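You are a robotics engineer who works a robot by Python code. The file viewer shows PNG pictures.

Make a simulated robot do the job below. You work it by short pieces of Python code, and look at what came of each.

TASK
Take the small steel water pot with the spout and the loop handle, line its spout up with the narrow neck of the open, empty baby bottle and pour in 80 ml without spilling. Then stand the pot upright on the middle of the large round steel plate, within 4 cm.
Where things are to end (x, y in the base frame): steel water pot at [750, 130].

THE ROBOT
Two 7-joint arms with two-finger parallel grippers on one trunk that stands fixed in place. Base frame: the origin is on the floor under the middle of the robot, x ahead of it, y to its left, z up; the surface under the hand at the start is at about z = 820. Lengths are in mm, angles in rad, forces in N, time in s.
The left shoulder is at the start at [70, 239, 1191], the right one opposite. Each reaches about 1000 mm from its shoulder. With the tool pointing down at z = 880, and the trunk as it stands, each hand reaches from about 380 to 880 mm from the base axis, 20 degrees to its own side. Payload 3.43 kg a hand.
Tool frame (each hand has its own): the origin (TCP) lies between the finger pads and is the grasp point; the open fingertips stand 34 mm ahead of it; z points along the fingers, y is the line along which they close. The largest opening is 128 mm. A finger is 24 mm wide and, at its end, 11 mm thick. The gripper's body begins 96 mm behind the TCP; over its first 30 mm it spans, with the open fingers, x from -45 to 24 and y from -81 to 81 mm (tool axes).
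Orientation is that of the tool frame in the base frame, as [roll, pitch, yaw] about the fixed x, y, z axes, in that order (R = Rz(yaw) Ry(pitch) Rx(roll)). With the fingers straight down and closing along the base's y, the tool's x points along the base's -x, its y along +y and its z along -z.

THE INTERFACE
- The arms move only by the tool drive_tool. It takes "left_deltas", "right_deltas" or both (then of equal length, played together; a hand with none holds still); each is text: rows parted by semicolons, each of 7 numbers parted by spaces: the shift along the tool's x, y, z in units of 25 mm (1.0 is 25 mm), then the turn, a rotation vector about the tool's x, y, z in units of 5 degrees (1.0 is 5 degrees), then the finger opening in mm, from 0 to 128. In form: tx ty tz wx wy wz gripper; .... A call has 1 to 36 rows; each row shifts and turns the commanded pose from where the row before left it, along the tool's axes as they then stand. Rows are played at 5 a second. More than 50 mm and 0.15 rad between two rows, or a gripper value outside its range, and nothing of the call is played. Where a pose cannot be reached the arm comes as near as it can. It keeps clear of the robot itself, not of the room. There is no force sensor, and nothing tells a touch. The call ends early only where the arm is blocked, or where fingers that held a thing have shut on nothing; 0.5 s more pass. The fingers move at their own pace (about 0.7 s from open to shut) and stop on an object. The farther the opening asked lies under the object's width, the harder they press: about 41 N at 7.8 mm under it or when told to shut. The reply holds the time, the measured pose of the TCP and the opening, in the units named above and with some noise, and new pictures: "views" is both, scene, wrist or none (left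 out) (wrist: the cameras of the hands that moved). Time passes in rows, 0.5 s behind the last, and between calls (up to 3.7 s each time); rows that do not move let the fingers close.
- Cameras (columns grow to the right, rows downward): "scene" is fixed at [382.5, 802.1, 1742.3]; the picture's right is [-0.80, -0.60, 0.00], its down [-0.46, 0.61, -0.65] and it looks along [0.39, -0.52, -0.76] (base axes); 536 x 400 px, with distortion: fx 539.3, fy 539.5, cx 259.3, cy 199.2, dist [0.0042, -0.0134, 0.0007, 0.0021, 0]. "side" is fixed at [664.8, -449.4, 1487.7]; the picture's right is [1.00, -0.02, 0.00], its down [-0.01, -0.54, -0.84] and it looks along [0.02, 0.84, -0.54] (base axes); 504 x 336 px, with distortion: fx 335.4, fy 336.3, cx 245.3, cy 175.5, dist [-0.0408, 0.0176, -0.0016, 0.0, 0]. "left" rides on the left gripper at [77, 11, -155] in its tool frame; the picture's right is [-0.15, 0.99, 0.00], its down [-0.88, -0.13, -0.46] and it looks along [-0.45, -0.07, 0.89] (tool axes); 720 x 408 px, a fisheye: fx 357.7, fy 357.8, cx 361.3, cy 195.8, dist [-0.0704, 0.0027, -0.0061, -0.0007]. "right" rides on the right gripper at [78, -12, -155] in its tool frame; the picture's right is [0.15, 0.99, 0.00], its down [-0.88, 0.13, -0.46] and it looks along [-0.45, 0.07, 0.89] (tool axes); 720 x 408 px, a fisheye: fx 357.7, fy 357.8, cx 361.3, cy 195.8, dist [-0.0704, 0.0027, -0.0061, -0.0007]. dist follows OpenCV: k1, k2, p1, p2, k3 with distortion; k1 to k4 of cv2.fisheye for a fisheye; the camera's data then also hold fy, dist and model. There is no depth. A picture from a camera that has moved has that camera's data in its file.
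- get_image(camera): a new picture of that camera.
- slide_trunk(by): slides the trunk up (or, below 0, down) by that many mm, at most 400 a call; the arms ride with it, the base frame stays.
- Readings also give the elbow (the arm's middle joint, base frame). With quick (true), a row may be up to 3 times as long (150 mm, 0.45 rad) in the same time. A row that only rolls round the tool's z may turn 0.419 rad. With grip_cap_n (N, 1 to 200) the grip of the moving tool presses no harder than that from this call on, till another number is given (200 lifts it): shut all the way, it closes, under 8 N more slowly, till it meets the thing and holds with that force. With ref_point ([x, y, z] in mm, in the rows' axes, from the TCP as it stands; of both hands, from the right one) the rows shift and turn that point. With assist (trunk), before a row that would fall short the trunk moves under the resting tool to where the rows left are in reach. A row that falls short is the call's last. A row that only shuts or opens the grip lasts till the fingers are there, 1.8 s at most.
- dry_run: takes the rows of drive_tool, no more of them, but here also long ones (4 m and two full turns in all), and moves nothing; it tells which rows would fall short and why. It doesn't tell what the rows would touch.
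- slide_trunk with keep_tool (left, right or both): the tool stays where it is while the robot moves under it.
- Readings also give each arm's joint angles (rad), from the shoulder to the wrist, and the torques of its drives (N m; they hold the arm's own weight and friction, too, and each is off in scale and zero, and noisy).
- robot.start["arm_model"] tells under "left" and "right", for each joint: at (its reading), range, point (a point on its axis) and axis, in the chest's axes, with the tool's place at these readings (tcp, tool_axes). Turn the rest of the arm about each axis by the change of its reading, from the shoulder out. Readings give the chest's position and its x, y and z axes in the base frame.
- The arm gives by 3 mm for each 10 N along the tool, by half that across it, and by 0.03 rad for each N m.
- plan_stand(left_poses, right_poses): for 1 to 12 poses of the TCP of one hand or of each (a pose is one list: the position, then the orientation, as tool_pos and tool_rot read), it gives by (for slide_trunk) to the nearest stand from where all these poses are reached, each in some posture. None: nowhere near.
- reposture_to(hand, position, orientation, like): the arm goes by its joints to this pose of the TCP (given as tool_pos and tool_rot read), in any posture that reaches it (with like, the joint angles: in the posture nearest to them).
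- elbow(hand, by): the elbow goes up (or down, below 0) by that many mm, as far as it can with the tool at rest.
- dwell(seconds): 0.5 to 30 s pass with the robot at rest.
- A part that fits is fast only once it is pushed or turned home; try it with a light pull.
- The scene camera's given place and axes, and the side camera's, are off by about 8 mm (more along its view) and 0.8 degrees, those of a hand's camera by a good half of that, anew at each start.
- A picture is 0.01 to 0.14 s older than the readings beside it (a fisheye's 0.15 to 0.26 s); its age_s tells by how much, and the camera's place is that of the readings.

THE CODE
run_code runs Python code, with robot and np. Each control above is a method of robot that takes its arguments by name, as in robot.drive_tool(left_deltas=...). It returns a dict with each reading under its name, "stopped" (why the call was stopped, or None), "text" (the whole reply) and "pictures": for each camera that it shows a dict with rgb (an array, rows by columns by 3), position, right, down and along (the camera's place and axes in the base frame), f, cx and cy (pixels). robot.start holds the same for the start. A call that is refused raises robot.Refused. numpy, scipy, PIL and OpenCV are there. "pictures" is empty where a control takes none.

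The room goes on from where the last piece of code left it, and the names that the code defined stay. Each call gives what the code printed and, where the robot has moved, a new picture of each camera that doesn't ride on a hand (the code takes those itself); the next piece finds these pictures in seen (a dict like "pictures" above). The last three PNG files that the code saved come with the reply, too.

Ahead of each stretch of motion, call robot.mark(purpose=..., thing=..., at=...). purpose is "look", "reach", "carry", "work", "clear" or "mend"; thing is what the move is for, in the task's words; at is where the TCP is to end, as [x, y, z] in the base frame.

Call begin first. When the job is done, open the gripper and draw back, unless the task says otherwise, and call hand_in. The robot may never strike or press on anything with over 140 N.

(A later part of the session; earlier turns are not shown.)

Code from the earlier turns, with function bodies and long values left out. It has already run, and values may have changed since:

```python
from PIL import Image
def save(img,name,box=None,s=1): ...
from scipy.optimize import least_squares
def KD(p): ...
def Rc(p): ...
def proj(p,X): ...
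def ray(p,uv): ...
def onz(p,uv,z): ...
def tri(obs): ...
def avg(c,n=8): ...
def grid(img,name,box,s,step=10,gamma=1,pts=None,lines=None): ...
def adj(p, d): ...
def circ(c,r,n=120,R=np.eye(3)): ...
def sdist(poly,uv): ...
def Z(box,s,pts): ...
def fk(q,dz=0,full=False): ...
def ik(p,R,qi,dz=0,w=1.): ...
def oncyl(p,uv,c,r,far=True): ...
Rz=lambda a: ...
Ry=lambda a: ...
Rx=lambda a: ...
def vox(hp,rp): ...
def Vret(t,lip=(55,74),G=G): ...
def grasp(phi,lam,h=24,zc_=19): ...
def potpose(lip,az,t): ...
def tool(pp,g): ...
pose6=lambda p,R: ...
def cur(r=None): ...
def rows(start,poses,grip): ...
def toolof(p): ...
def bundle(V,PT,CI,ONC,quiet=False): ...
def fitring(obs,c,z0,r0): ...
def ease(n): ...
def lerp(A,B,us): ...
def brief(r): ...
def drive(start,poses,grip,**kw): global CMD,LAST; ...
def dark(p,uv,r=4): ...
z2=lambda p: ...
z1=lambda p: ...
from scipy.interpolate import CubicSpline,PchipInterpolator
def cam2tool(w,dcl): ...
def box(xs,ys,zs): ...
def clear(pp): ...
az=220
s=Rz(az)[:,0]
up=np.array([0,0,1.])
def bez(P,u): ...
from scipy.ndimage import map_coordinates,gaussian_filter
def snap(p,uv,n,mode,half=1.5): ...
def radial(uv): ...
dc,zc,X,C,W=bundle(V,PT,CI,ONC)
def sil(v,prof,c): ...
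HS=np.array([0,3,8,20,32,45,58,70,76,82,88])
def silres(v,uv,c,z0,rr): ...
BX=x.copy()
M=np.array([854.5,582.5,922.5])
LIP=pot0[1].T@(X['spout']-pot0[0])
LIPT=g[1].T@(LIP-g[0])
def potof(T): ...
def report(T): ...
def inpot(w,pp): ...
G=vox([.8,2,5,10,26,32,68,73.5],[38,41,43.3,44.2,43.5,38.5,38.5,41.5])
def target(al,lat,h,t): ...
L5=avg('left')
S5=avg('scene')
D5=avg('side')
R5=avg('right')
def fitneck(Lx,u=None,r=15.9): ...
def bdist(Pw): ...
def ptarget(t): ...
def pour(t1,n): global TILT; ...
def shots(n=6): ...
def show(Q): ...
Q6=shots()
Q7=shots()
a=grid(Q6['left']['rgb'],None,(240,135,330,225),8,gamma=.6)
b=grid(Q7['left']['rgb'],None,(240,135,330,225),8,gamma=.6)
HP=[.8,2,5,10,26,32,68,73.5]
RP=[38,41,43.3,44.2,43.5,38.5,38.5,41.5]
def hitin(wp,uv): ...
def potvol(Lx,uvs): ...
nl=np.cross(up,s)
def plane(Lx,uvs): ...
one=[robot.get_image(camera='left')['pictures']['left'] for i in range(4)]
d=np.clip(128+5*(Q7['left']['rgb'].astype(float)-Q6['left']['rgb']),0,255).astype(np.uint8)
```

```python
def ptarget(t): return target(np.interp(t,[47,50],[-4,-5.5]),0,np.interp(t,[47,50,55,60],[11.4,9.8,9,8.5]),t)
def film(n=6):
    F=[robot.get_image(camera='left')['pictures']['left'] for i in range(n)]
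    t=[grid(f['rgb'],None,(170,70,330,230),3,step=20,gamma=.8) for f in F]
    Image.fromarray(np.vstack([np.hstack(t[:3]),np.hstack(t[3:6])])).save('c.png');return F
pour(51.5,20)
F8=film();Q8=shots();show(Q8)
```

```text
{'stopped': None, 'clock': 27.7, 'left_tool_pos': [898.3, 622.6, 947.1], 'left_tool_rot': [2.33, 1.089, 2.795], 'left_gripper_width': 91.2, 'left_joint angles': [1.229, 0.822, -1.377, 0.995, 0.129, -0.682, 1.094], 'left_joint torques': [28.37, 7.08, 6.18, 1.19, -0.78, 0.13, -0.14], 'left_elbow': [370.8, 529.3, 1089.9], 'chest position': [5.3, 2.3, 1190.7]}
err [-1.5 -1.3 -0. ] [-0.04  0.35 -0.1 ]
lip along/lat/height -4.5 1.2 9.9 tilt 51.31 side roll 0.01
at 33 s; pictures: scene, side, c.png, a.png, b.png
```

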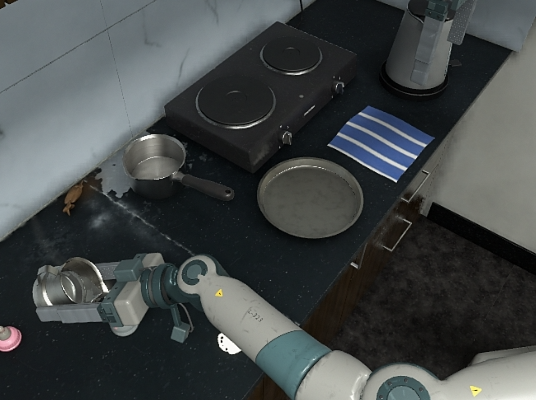

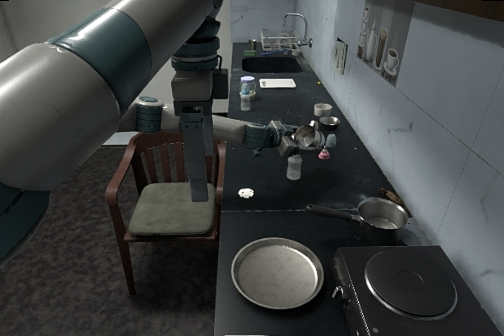

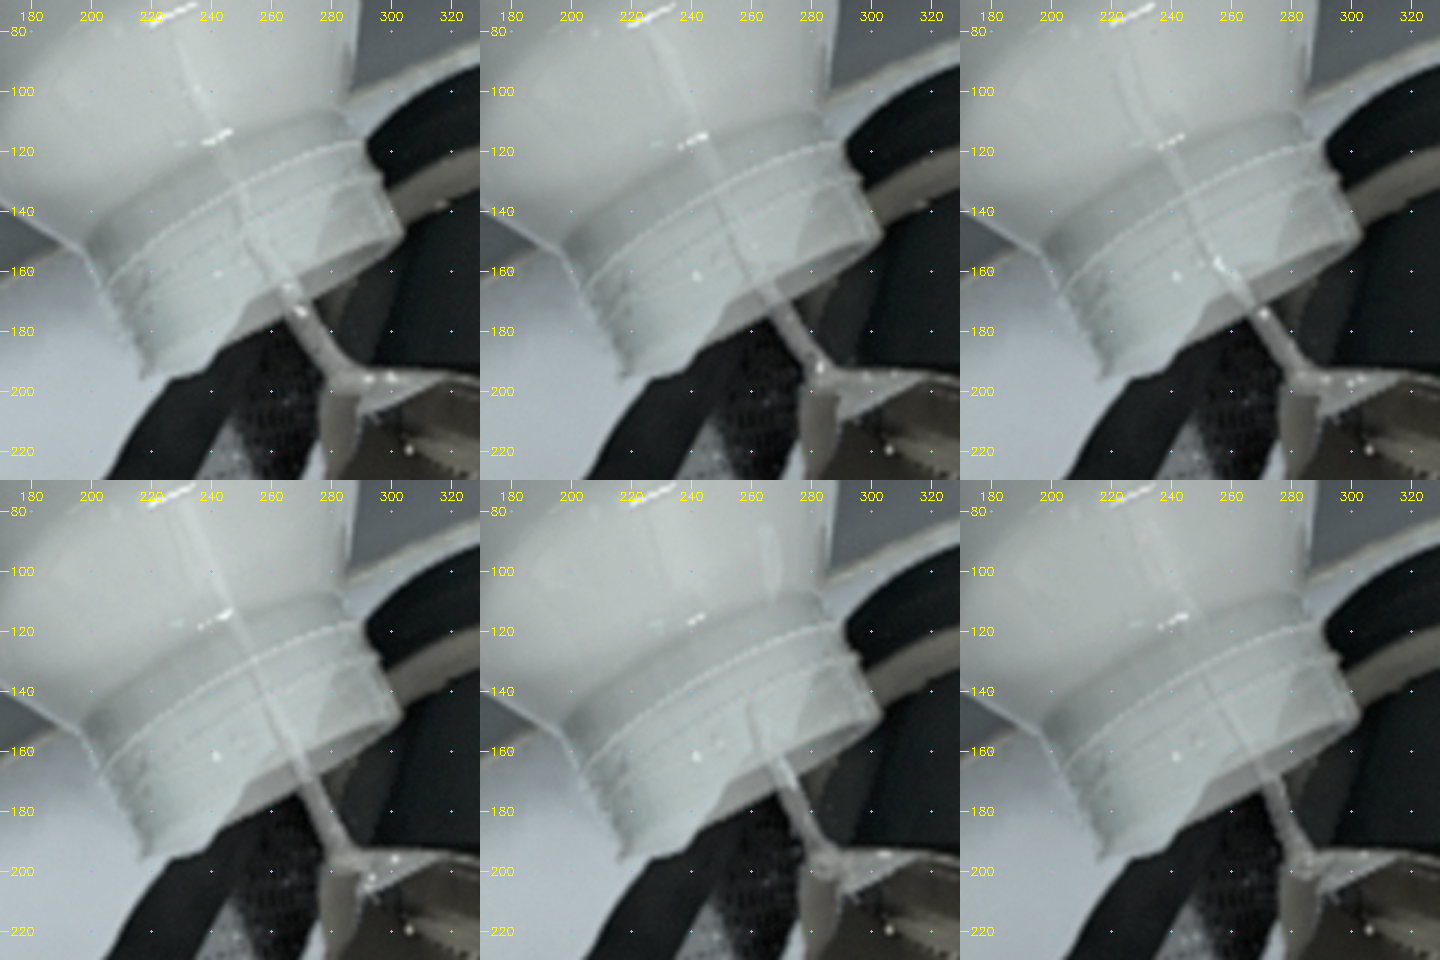

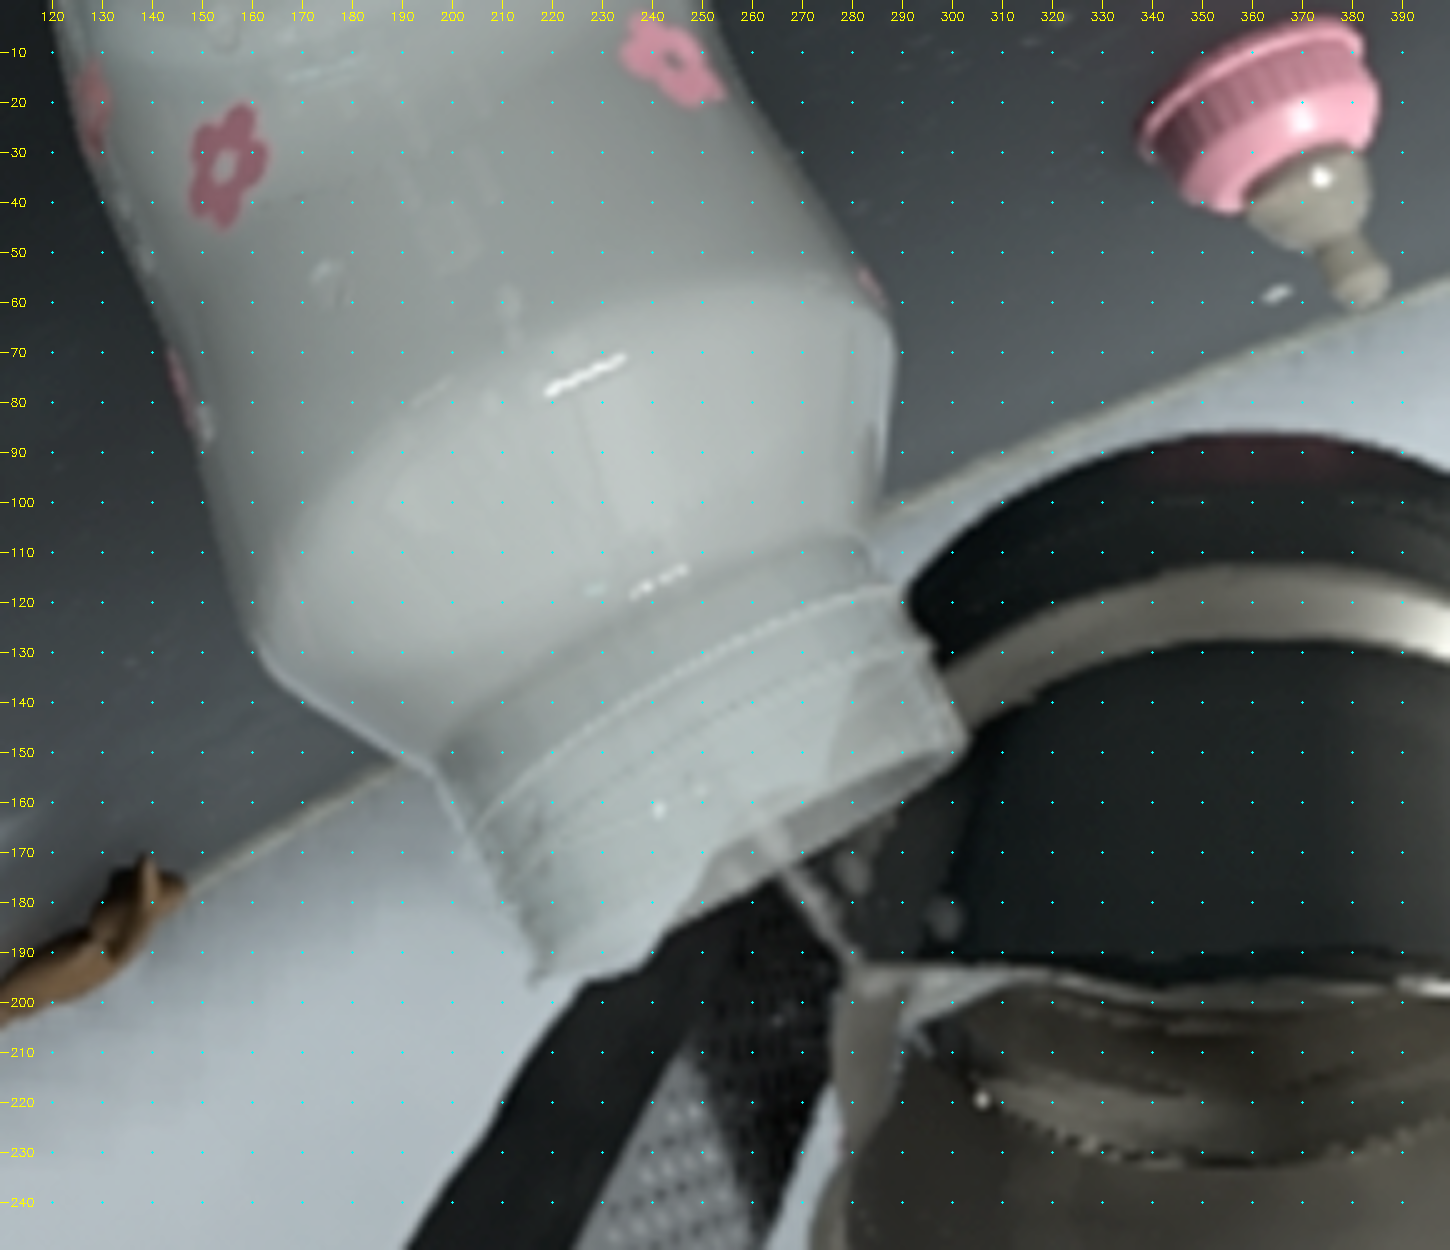

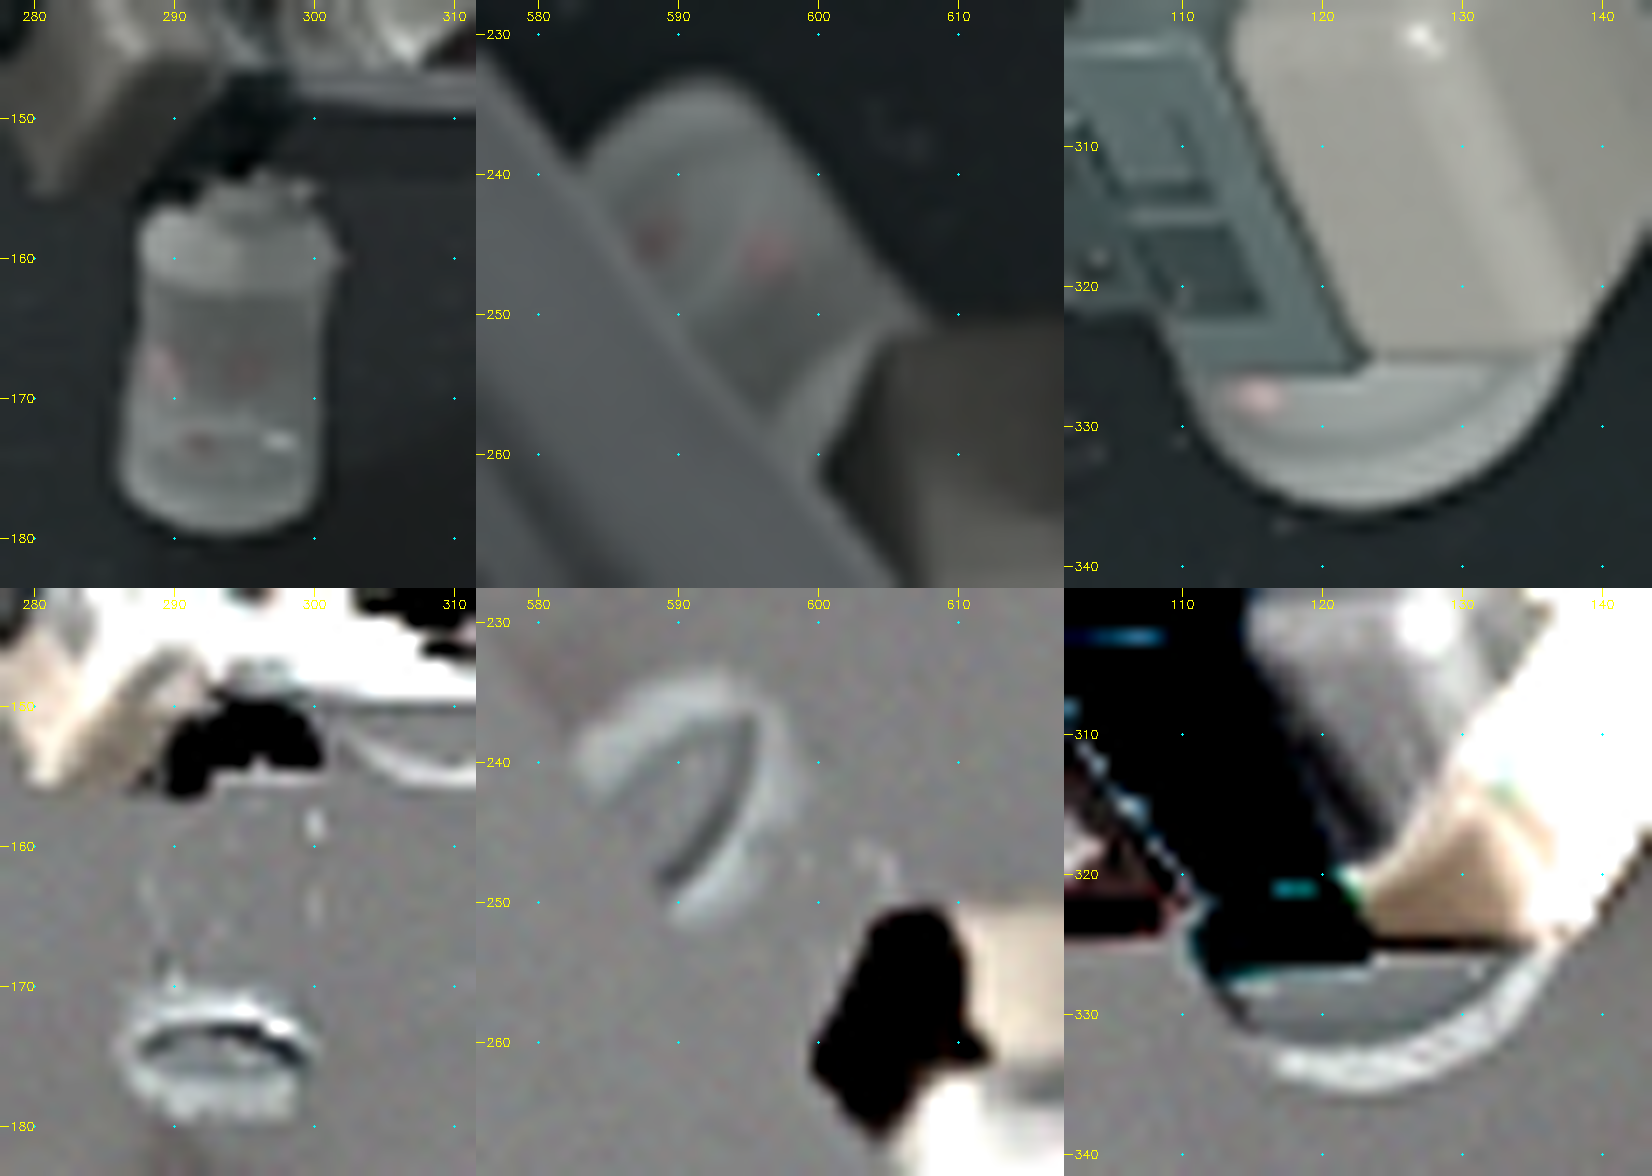

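```python
Q9=shots();show(Q9)
hs=np.linspace(0,88,881);ro=PchipInterpolator(HS,BX[3:])(hs)
def bvol(h,wall=.9,floor=1.5): return (np.pi*(ro-wall)**2*((hs>floor)&(hs<h))).sum()*.1/1000
print([(h,round(bvol(h),1)) for h in range(10,56,4)])
rin=lambda h:np.interp(h,hs,ro)-.9
def levels(Q,hh,name='b.png'):
    df=lambda A,B:np.clip(128+4*(A['rgb'].astype(float)-B['rgb']),0,255).astype(np.uint8)
    t=[];t2=[]
    for c,v,ref,b_ in [('side','D',D5,(281,154,306,184)),('right','R',R5,(578,229,610,259))]:
        t.append(grid(df(Q[c],ref),None,b_,20,step=5));t2.append(grid(df(Q[c],ref),None,b_,20,step=5,lines=[proj(W[v],circ([BX[0],BX[1],BX[2]+h],rin(h)))+OFF[v] for h in hh]))
    Image.fromarray(np.vstack([np.hstack(t),np.hstack(t2)])).save(name)
OFF={}
for v,p_ in [('D',D5),('R',R5)]:
    o=np.zeros(2)
    for it in range(3):
        u,n=sil(v,list(zip(BX[2]+HS,BX[3:])),BX[:2]);k=silres(v,u,BX[:2],BX[2],BX[3:])[1]<78
        if v=='R': k&=(u[:,1]-239<1.2*(u[:,0]-586))
        u,n=u[k],n[k];e=snap(p_,u+o,n,'edge',1.3);o=np.linalg.lstsq(n,((e-u)*n).sum(1),rcond=None)[0]
    OFF[v]=o;print(v,o,(((e-u-o)*n).sum(1)).mean())
levels(Q9,[2,15,25],'c.png')
potvol(Q9['left'],[(291,206),(300,201.5),(310,196.5)])
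```

```text
lip along/lat/height -4.5 1.2 9.9 tilt 51.31 side roll 0.01
[(10, np.float64(15.7)), (14, np.float64(23.3)), (18, np.float64(31.0)), (22, np.float64(38.6)), (26, np.float64(46.2)), (30, np.float64(53.5)), (34, np.float64(60.6)), (38, np.float64(67.5)), (42, np.float64(74.2)), (46, np.float64(80.7)), (50, np.float64(87.2)), (54, np.float64(93.6))]
D [-0.59950491 -0.17750946] -0.07304127215305224
R [ 0.31864342 -0.00072562] -0.005063072521058324
cam above lip 2.6
(291, 206) ([37.0, 12.0, 62.0], 'head', np.float64(6.8), 'V', 108) ([12.0, 37.0, 33.0], 'head', np.float64(8.2), 'V', 115)
(300, 201.5) ([38.0, 5.0, 64.0], 'head', np.float64(6.8), 'V', 108) ([-3.0, 44.0, 16.0], 'head', np.float64(9.1), 'V', 120)
(310, 196.5) ([38.0, -0.0, 64.0], 'head', np.float64(6.9), 'V', 108) ([-10.0, 43.0, 8.0], 'head', np.float64(9.6), 'V', 123)
at 41 s; pictures: a.png, b.png, c.png
```

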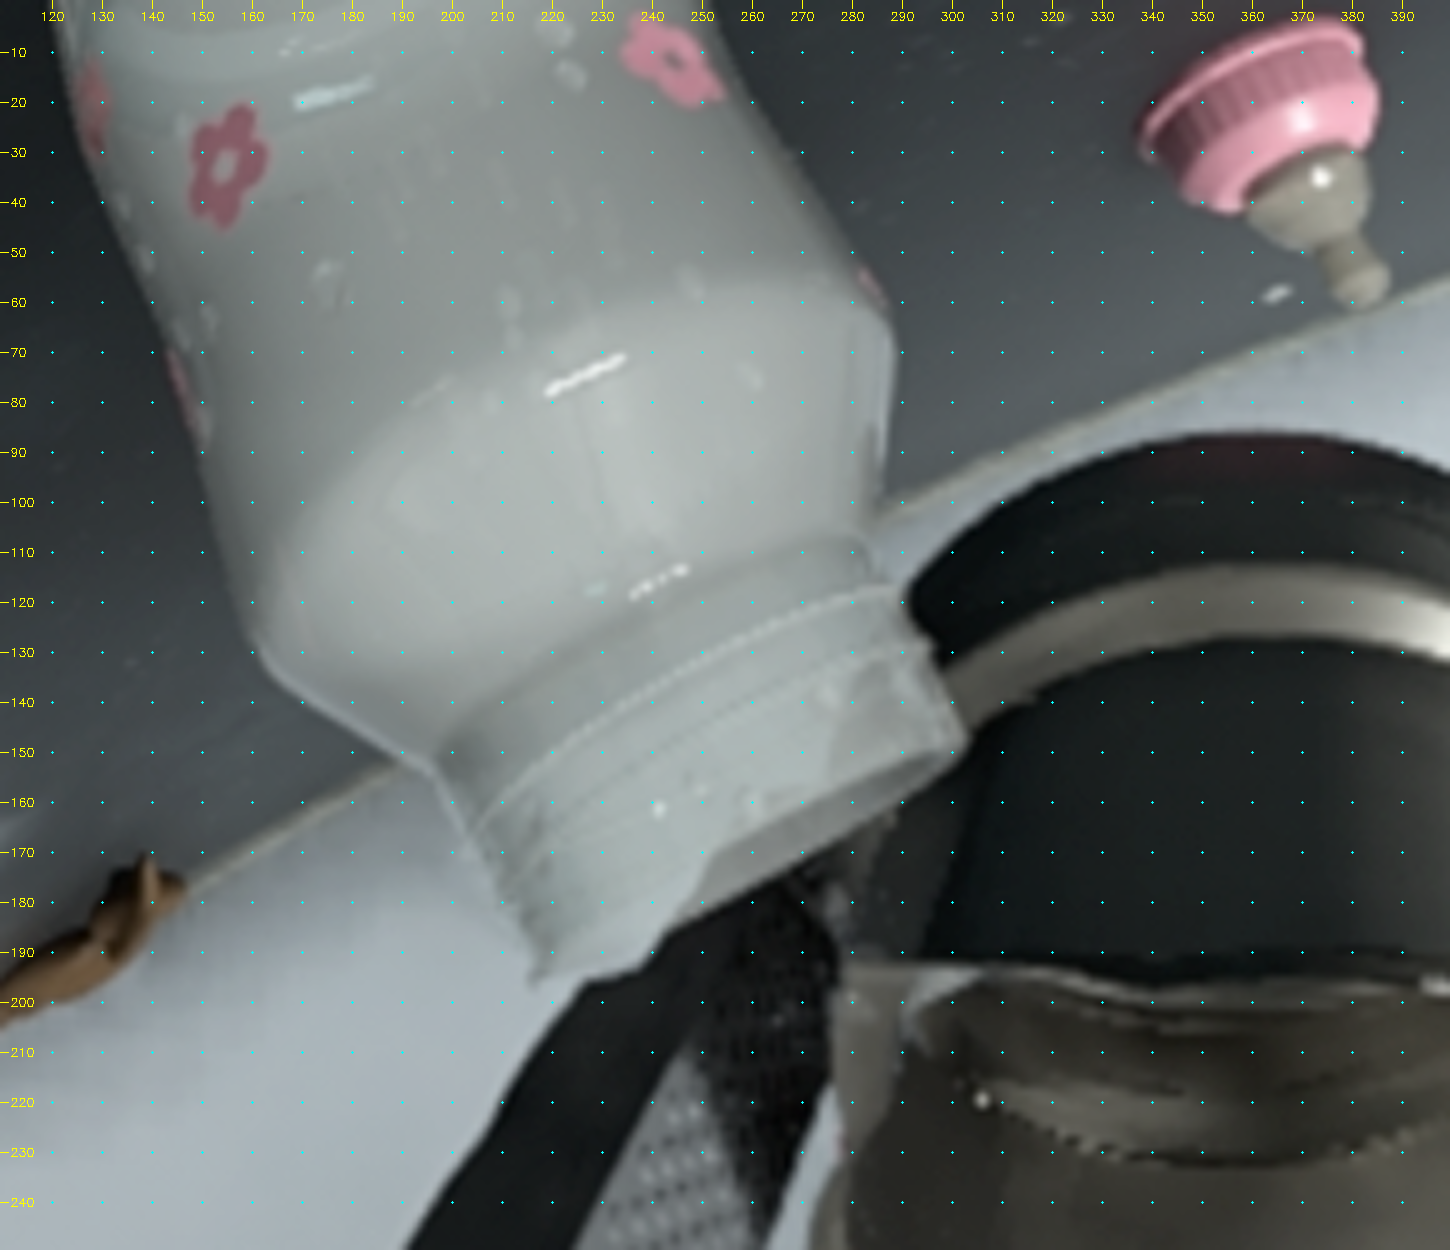

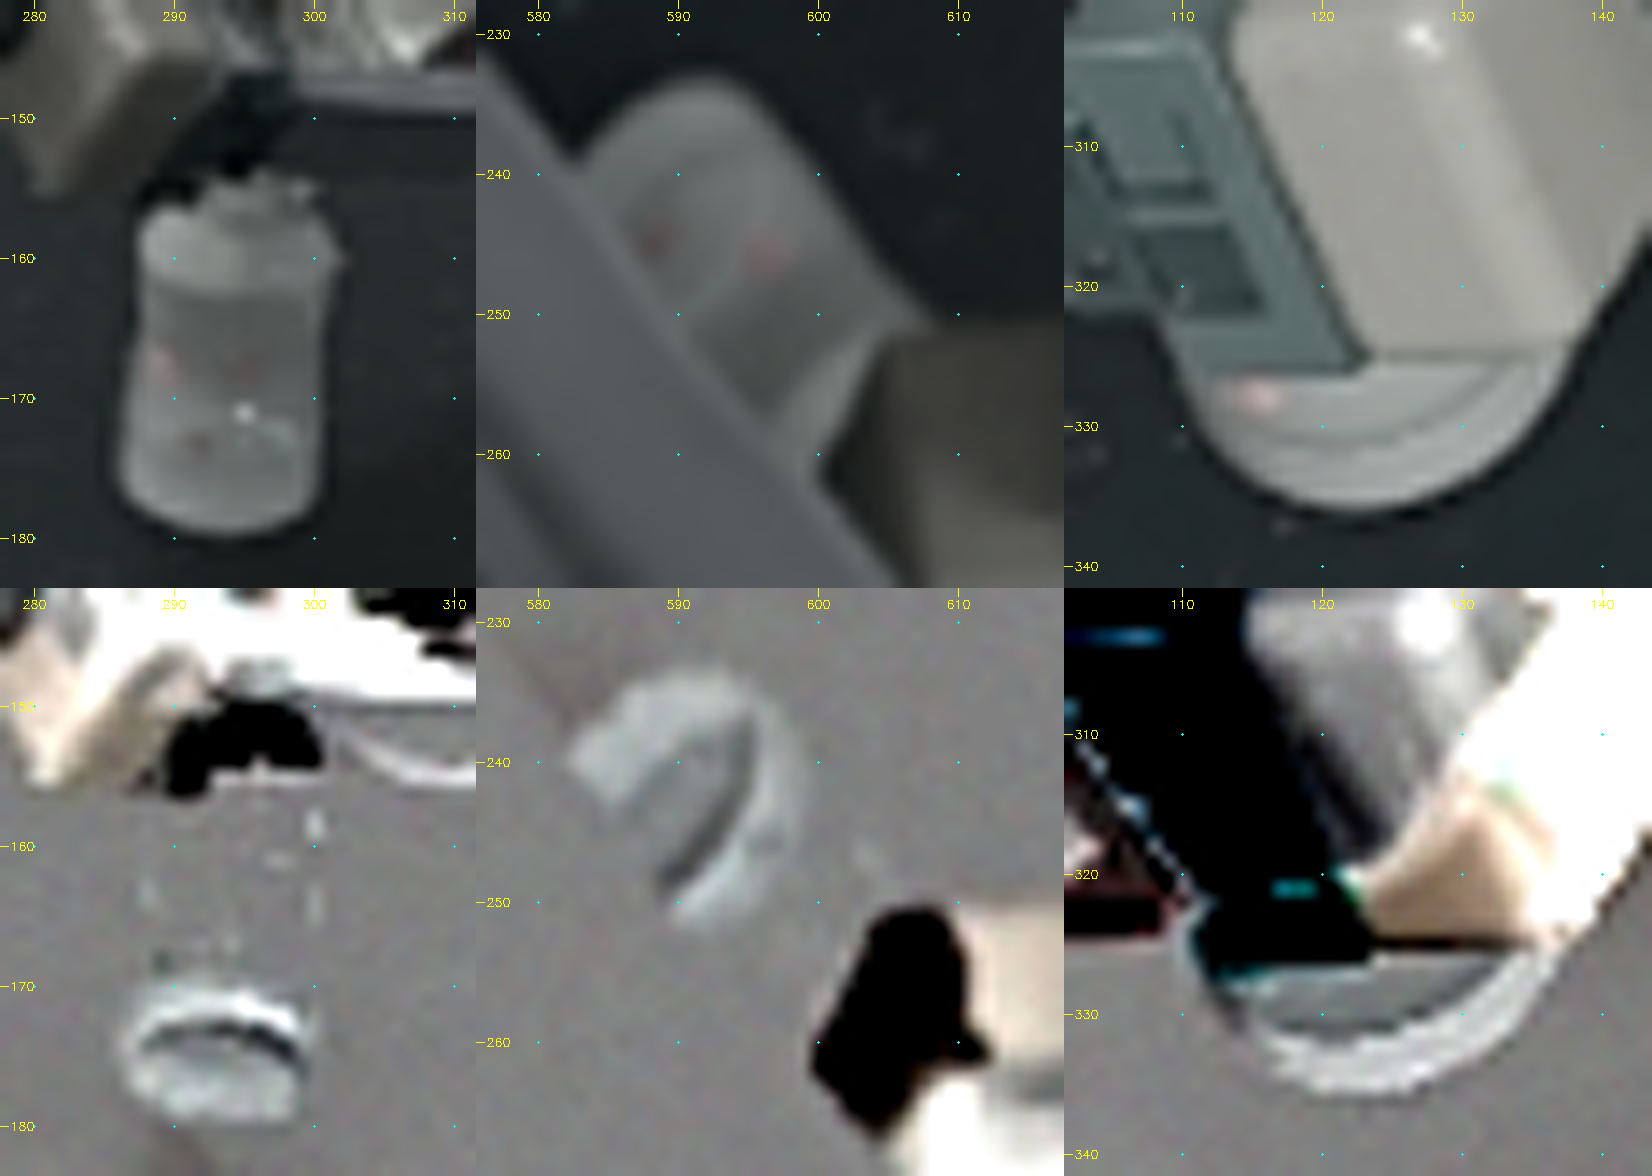

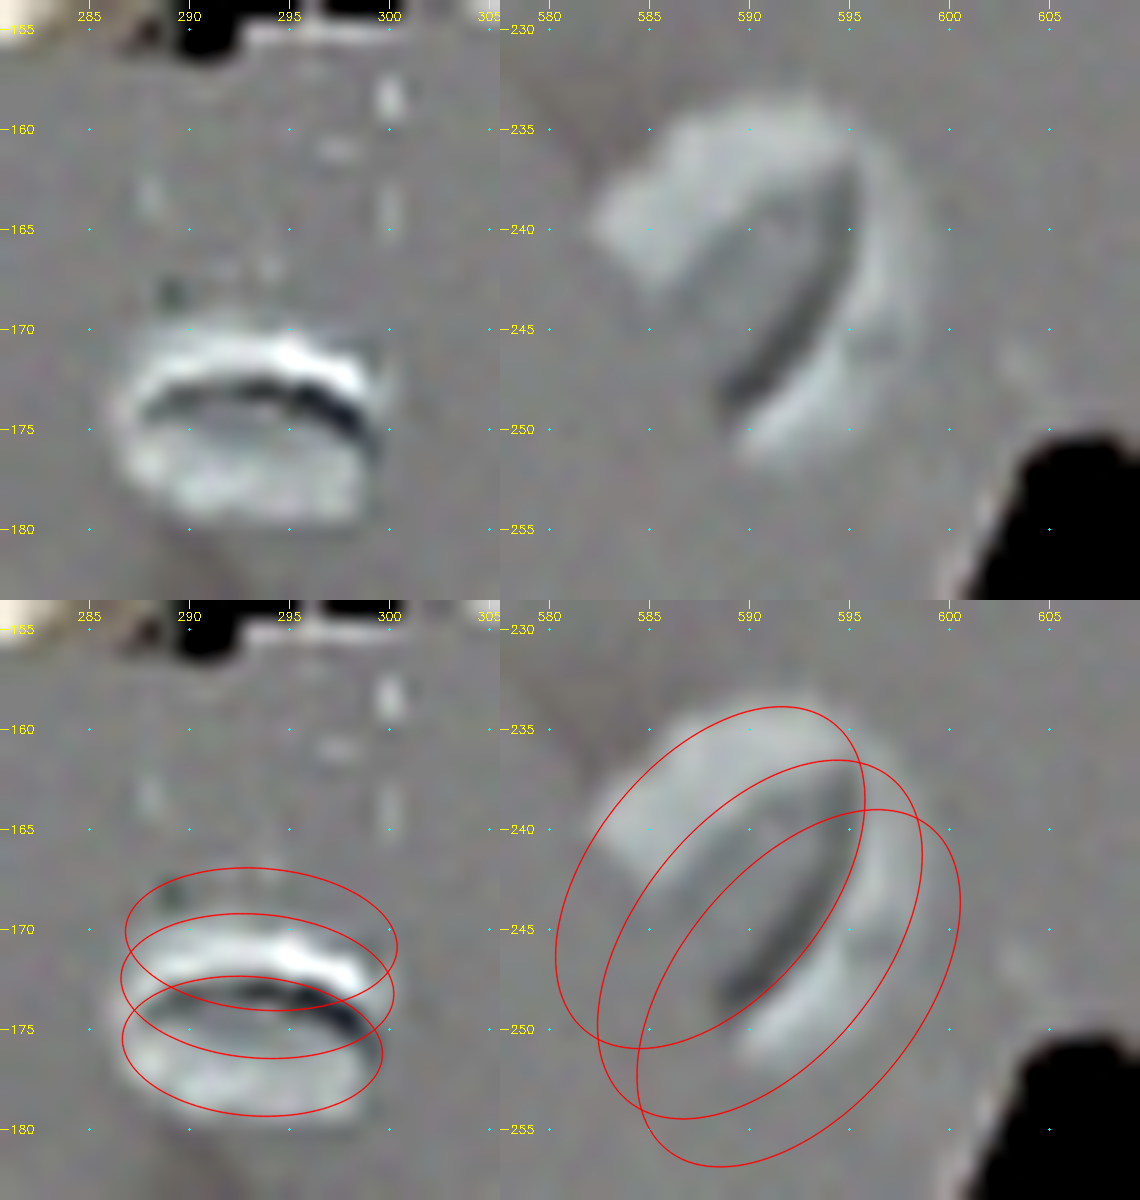

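```python
df=lambda A,B,k=6:np.clip(128+k*(A['rgb'].astype(float)-B['rgb']),0,255).astype(np.uint8)
a=grid(df(Q9['side'],D5),None,(270,140,340,200),10);b=grid(df(Q9['scene'],S5),None,(40,270,180,390),5)
c=grid(Q9['side']['rgb'],None,(270,140,340,200),10,gamma=.5);d=grid(Q9['scene']['rgb'],None,(40,270,180,390),5,gamma=.5)
Image.fromarray(np.vstack([np.hstack([a,b]),np.hstack([c,d])])).save('a.png')
def VH(t,H):
    u=np.array([-np.sin(np.radians(t)),0,np.cos(np.radians(t))]);return (G@u<u@LIP+H).sum()/2000
for t in [47,51.3,55,58,60,62,64,66,68,70]: print(t,[round(VH(t,H)) for H in (4,5,6,7,8,9,10,12)],clear(potpose(M+9*up-1.5*s,az,t)))
potvol(Q9['left'],[(292,200.7),(300,196.5),(305,194)])
potvol(F8[0],[(292,207),(305,201),(315,196)])
```

```text
47 [120, 125, 131, 137, 144, 150, 157, 170] (np.float64(3.5), np.float64(14.8))
51.3 [93, 98, 103, 109, 114, 120, 126, 139] (np.float64(4.9), np.float64(15.0))
55 [72, 77, 82, 87, 92, 97, 103, 114] (np.float64(5.9), np.float64(15.3))
58 [59, 63, 67, 71, 76, 81, 86, 96] (np.float64(6.7), np.float64(15.3))
60 [50, 54, 58, 62, 66, 71, 76, 86] (np.float64(7.3), np.float64(15.3))
62 [42, 46, 50, 53, 57, 62, 66, 75] (np.float64(7.8), np.float64(15.3))
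64 [35, 39, 42, 45, 49, 53, 57, 66] (np.float64(8.4), np.float64(15.3))
66 [29, 32, 35, 38, 42, 45, 49, 57] (np.float64(8.9), np.float64(15.2))
68 [23, 26, 29, 32, 35, 38, 41, 49] (np.float64(8.9), np.float64(15.1))
70 [18, 20, 23, 25, 28, 31, 34, 42] (np.float64(9.0), np.float64(14.9))
cam above lip 2.6
(292, 200.7) ([37.0, 11.0, 59.0], 'head', np.float64(5.2), 'V', 99) ([5.0, 44.0, 21.0], 'head', np.float64(6.2), 'V', 104)
(300, 196.5) ([38.0, 6.0, 61.0], 'head', np.float64(5.1), 'V', 99) ([-2.0, 44.0, 12.0], 'head', np.float64(6.5), 'V', 106)
(305, 194) ([38.0, 3.0, 61.0], 'head', np.float64(5.2), 'V', 99) ([-6.0, 43.0, 8.0], 'head', np.float64(6.7), 'V', 107)
cam above lip 2.6
(292, 207) ([37.0, 11.0, 63.0], 'head', np.float64(7.3), 'V', 110) ([11.0, 37.0, 33.0], 'head', np.float64(8.9), 'V', 119)
(305, 201) ([38.0, 3.0, 65.0], 'head', np.float64(7.5), 'V', 111) ([-7.0, 44.0, 13.0], 'head', np.float64(10.4), 'V', 128)
(315, 196) ([38.0, -2.0, 65.0], 'head', np.float64(7.5), 'V', 111) ([-13.0, 41.0, 6.0], 'head', np.float64(10.9), 'V', 131)
at 41 s; pictures: a.png
```

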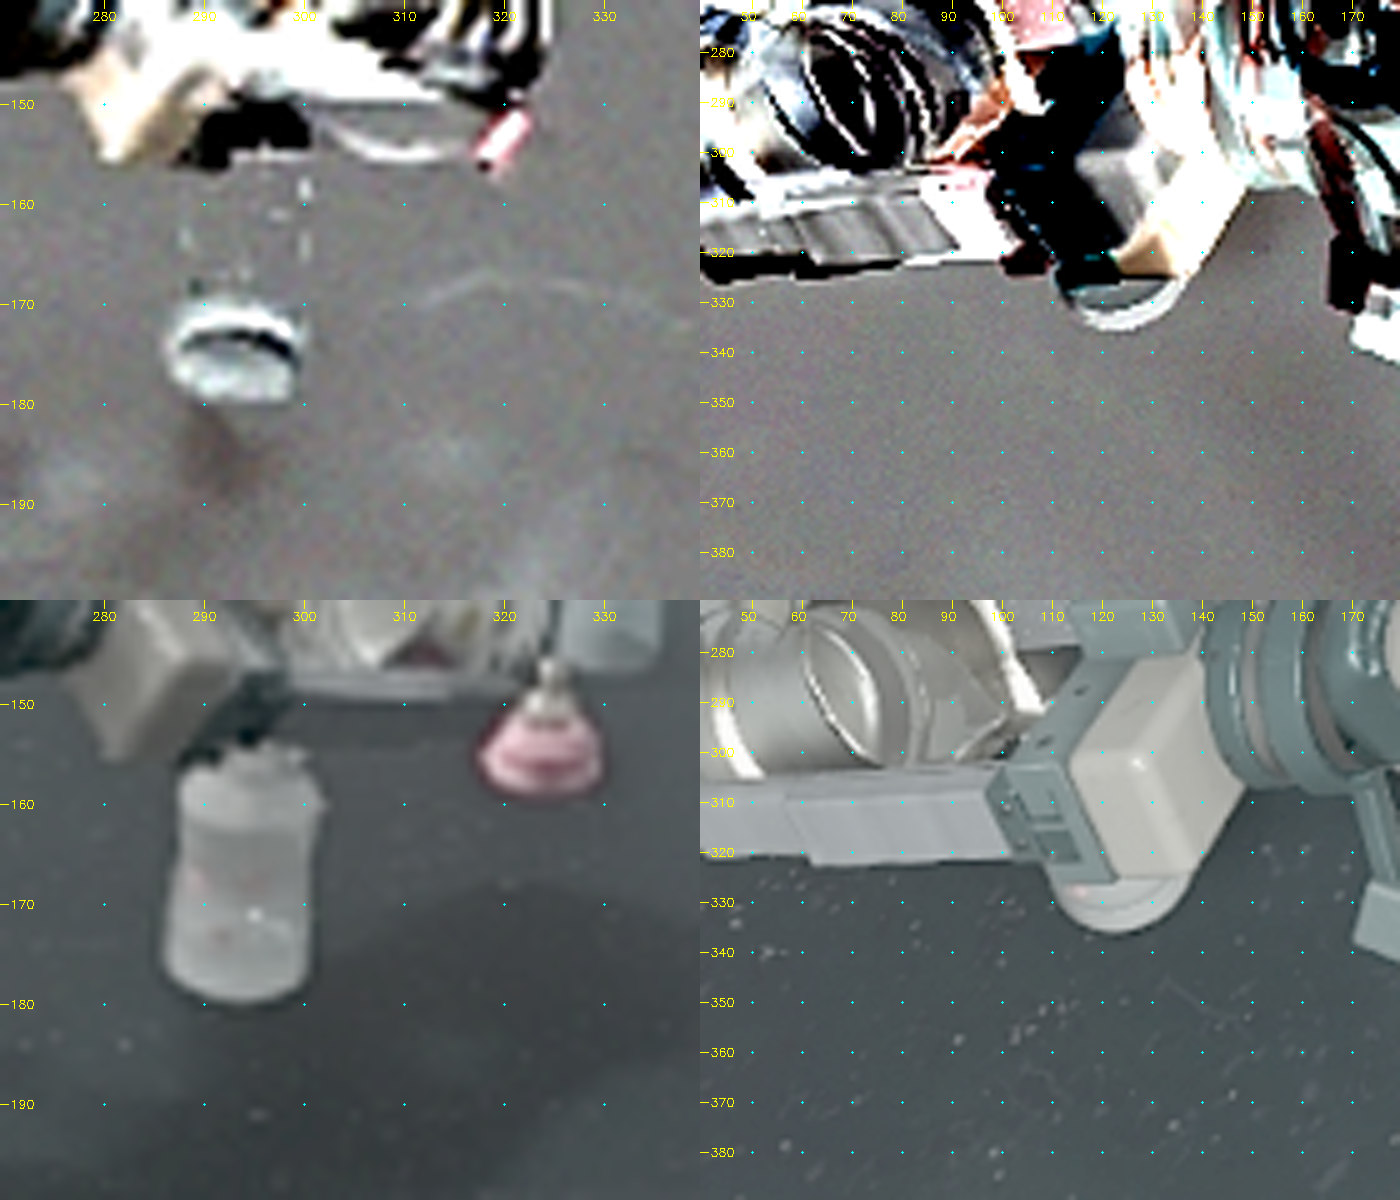

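```python
def ptarget(t): return target(np.interp(t,[51.5,54],[-5.5,-3]),np.interp(t,[51.5,54],[0,-.3]),np.interp(t,[51.5,55,60],[9.56,8.5,7.5]),t)
ts=np.interp(np.arange(1,37),[0,5,36],[51.5,54,61])
drive(CMD,[ptarget(t) for t in ts],76);TILT=61
def quick(): return {c:robot.get_image(camera=c)['pictures'][c] for c in ['left','side','right']}
def show2(Q,hh):
    w=adj(Q['left'],dc['L']);report(cam2tool(w,dc['L']))
    grid(Q['left']['rgb'],'a.png',(70,0,350,240),5,step=10,gamma=.8)
    levels(Q,hh)
Q10=quick();show2(Q10,[25,35,45])
```

```text
{'stopped': None, 'clock': 51.2, 'left_tool_pos': [893.8, 618.8, 952.6], 'left_tool_rot': [1.974, 1.151, 2.474], 'left_gripper_width': 91.1, 'left_joint angles': [1.145, 0.822, -1.314, 1.031, -0.206, -0.716, 1.306], 'left_joint torques': [27.53, 7.62, 6.18, 1.3, -0.89, -0.21, -0.16], 'left_elbow': [360.6, 531.9, 1066.3], 'chest position': [5.1, 2.2, 1190.7]}
err [-1.2 -1.5 -1.2] [-0.1   0.28 -0.06]
lip along/lat/height -2.3 1.2 4.8 tilt 60.69 side roll -0.17
at 52 s; pictures: scene, side, a.png, b.png
```

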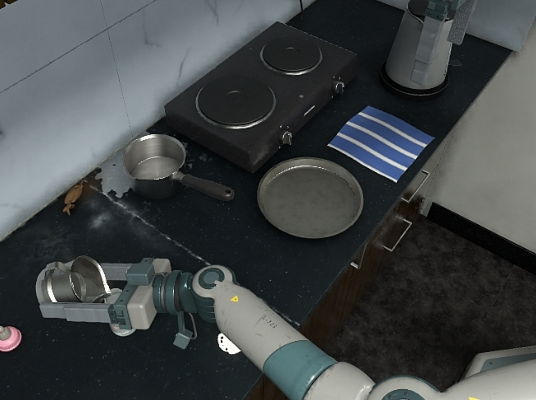

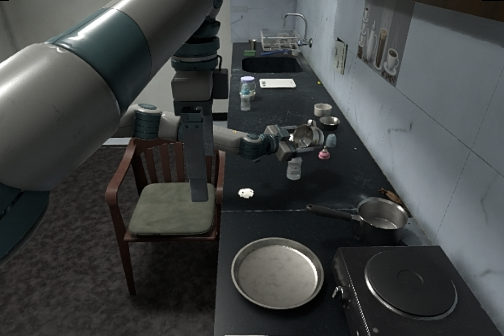

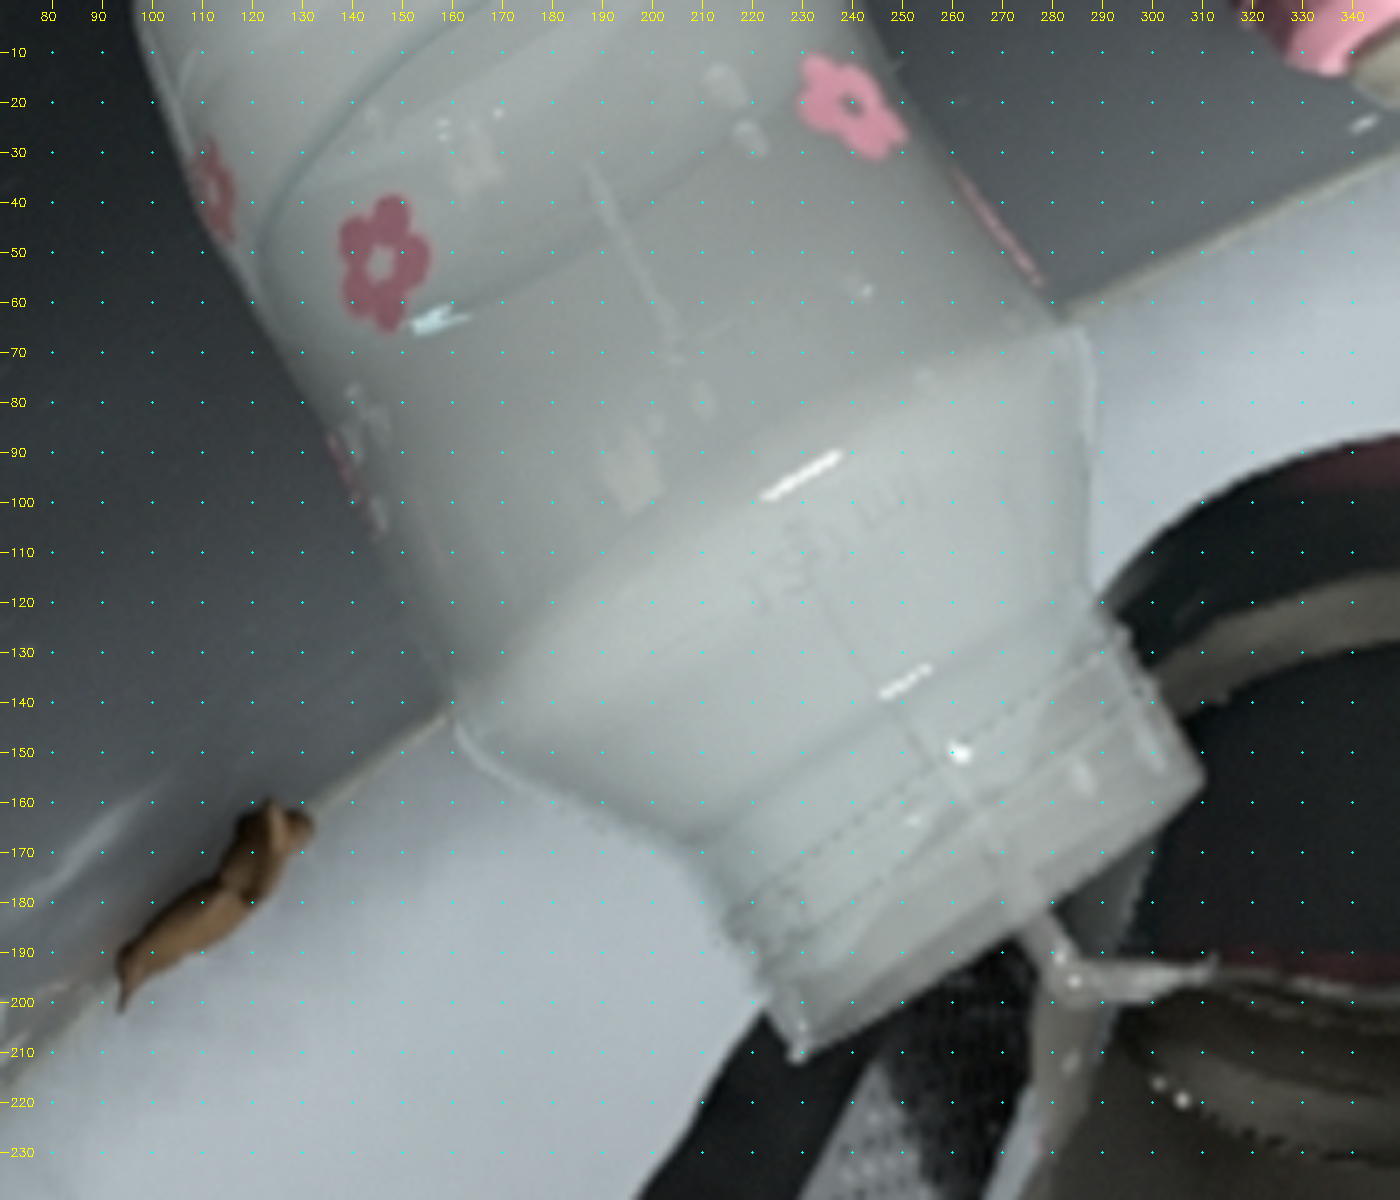

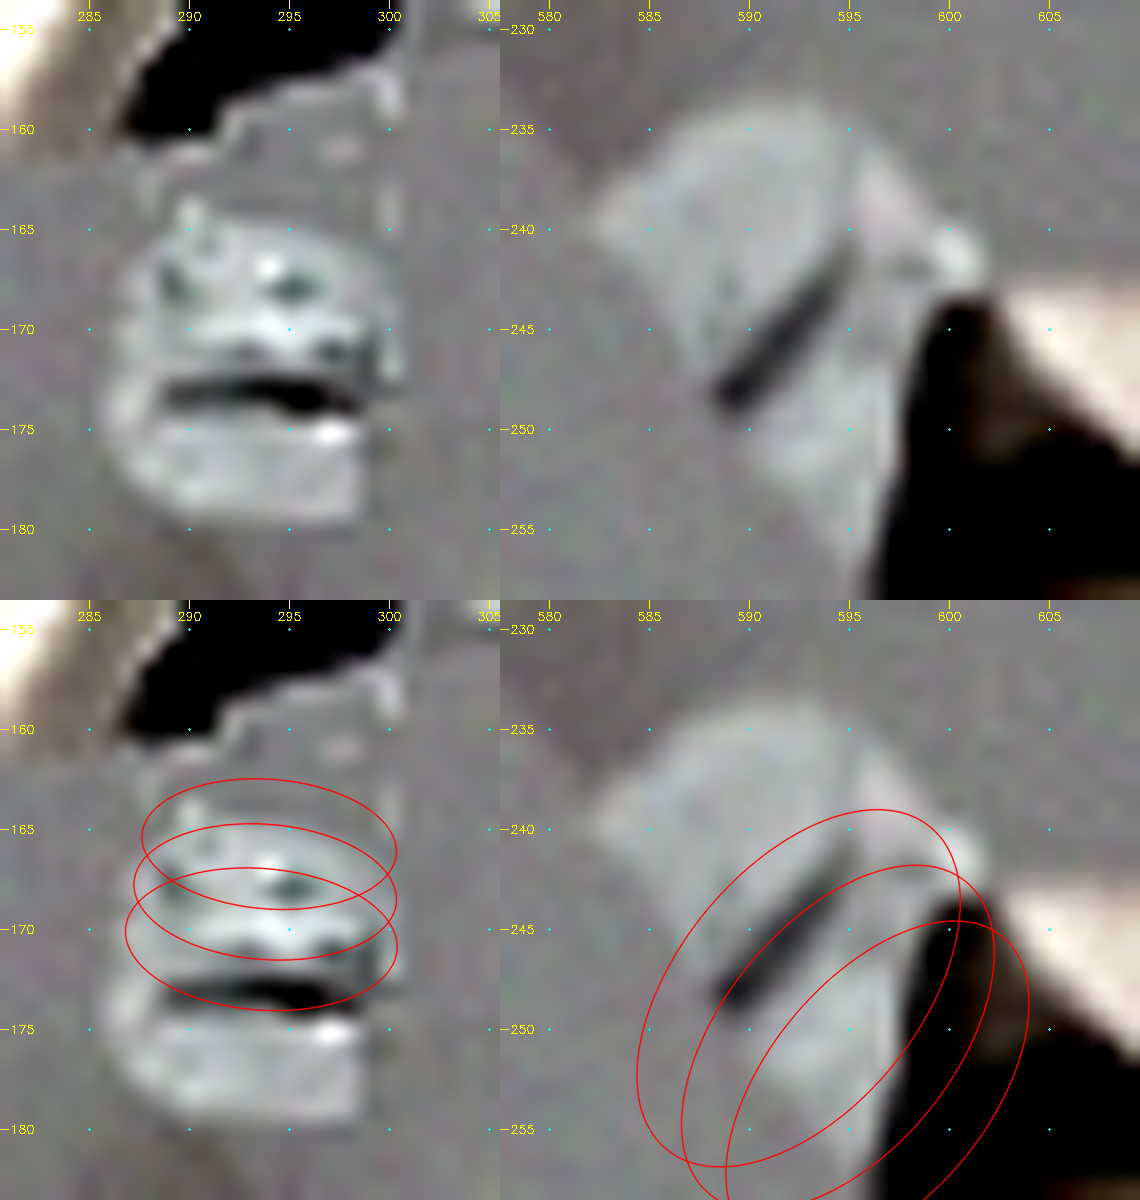

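```python
def botcam(Lx,mouth_uv):
    # place the bottle in this picture by its outline and the ends of the mouth
    w=adj(Lx,dc['L']);W['T']=w;x=np.r_[BX[:3]]
    for it in range(3):
        u,n=sil('T',list(zip(x[2]+HS,BX[3:])),x[:2]);hh=silres('T',u,x[:2],x[2],BX[3:])[1];k=(hh<56)&(u[:,1]>5)
        e=snap(Lx,u[k],n[k],'edge',5)
        def f(x):
            r=proj(w,circ([x[0]-.8,x[1],x[2]+102.2],16.3,360));a=np.array(mouth_uv,float);d=a[1]-a[0];pr=r@d
            return np.r_[silres('T',e,x[:2],x[2],BX[3:])[0]/1.,(r[pr.argmin()]-a[0])/.7,(r[pr.argmax()]-a[1])/.7,(x-BX[:3])/1.2]
        x=least_squares(f,x,loss='soft_l1',diff_step=1e-4).x
    print('bottle offset',(x-BX[:3]).round(1),'sil',silres('T',e,x[:2],x[2],BX[3:])[0].mean().round(2),silres('T',e,x[:2],x[2],BX[3:])[0].std().round(2));return w,x
w,x=botcam(Q10['left'],[(228.5,211.5),(310.5,156)])
for uv in [(122.5,48),(127,38),(137,26),(150,13),(163,2)]: print('near',[(oncyl(w,uv,x,r,False)[2]-x[2]).round(1) for r in (22,23.6)])
for uv in [(160,63),(185,51),(205,37),(225,22)]: print('far',[(oncyl(w,uv,x,r)[2]-x[2]).round(1) for r in (22,23.6)])
def contrast(img,k=3,c=160): return np.clip((gaussian_filter(img.astype(float),(.6,.6,0))-c)*k+128,0,255).astype(np.uint8)
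a=grid(contrast(Q10['left']['rgb'],4,135),None,(85,0,285,100),7);b=grid(contrast(Q10['left']['rgb'],4,135),None,(85,0,285,100),7,lines=[proj(w,circ([x[0],x[1],x[2]+h],rin(h))) for h in (35,45)])
Image.fromarray(np.vstack([a,b])).save('a.png')
potvol(Q10['left'],[(293,200.5),(300,198.5),(307,195.5)])
grid(df(seen['side'],D5,4),'b.png',(281,154,306,184),20,step=5,lines=[proj(W['D'],circ([BX[0],BX[1],BX[2]+h],rin(h)))+OFF['D'] for h in [35,45]]);
```

```text
bottle offset [ 3.1 -0.3  0.2] sil -0.19 0.51
near [np.float64(30.7), np.float64(33.8)]
near [np.float64(32.3), np.float64(33.9)]
near [np.float64(33.3), np.float64(34.4)]
near [np.float64(33.3), np.float64(34.3)]
near [np.float64(32.9), np.float64(33.9)]
far [np.float64(35.8), np.float64(35.1)]
far [np.float64(36.3), np.float64(35.6)]
far [np.float64(36.3), np.float64(35.7)]
far [np.float64(38.0), np.float64(37.1)]
cam above lip -13.6
(293, 200.5) ([37.0, 10.0, 60.0], 'head', np.float64(8.8), 'V', 67) ([4.0, 44.0, 20.0], 'head', np.float64(18.3), 'V', 117)
(300, 198.5) ([38.0, 6.0, 62.0], 'head', np.float64(8.9), 'V', 67) ([-3.0, 44.0, 14.0], 'head', np.float64(20.7), 'V', 132)
(307, 195.5) ([38.0, 2.0, 63.0], 'head', np.float64(9.0), 'V', 68) ([-8.0, 43.0, 8.0], 'head', np.float64(22.6), 'V', 143)
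at 52 s; pictures: a.png, b.png
```

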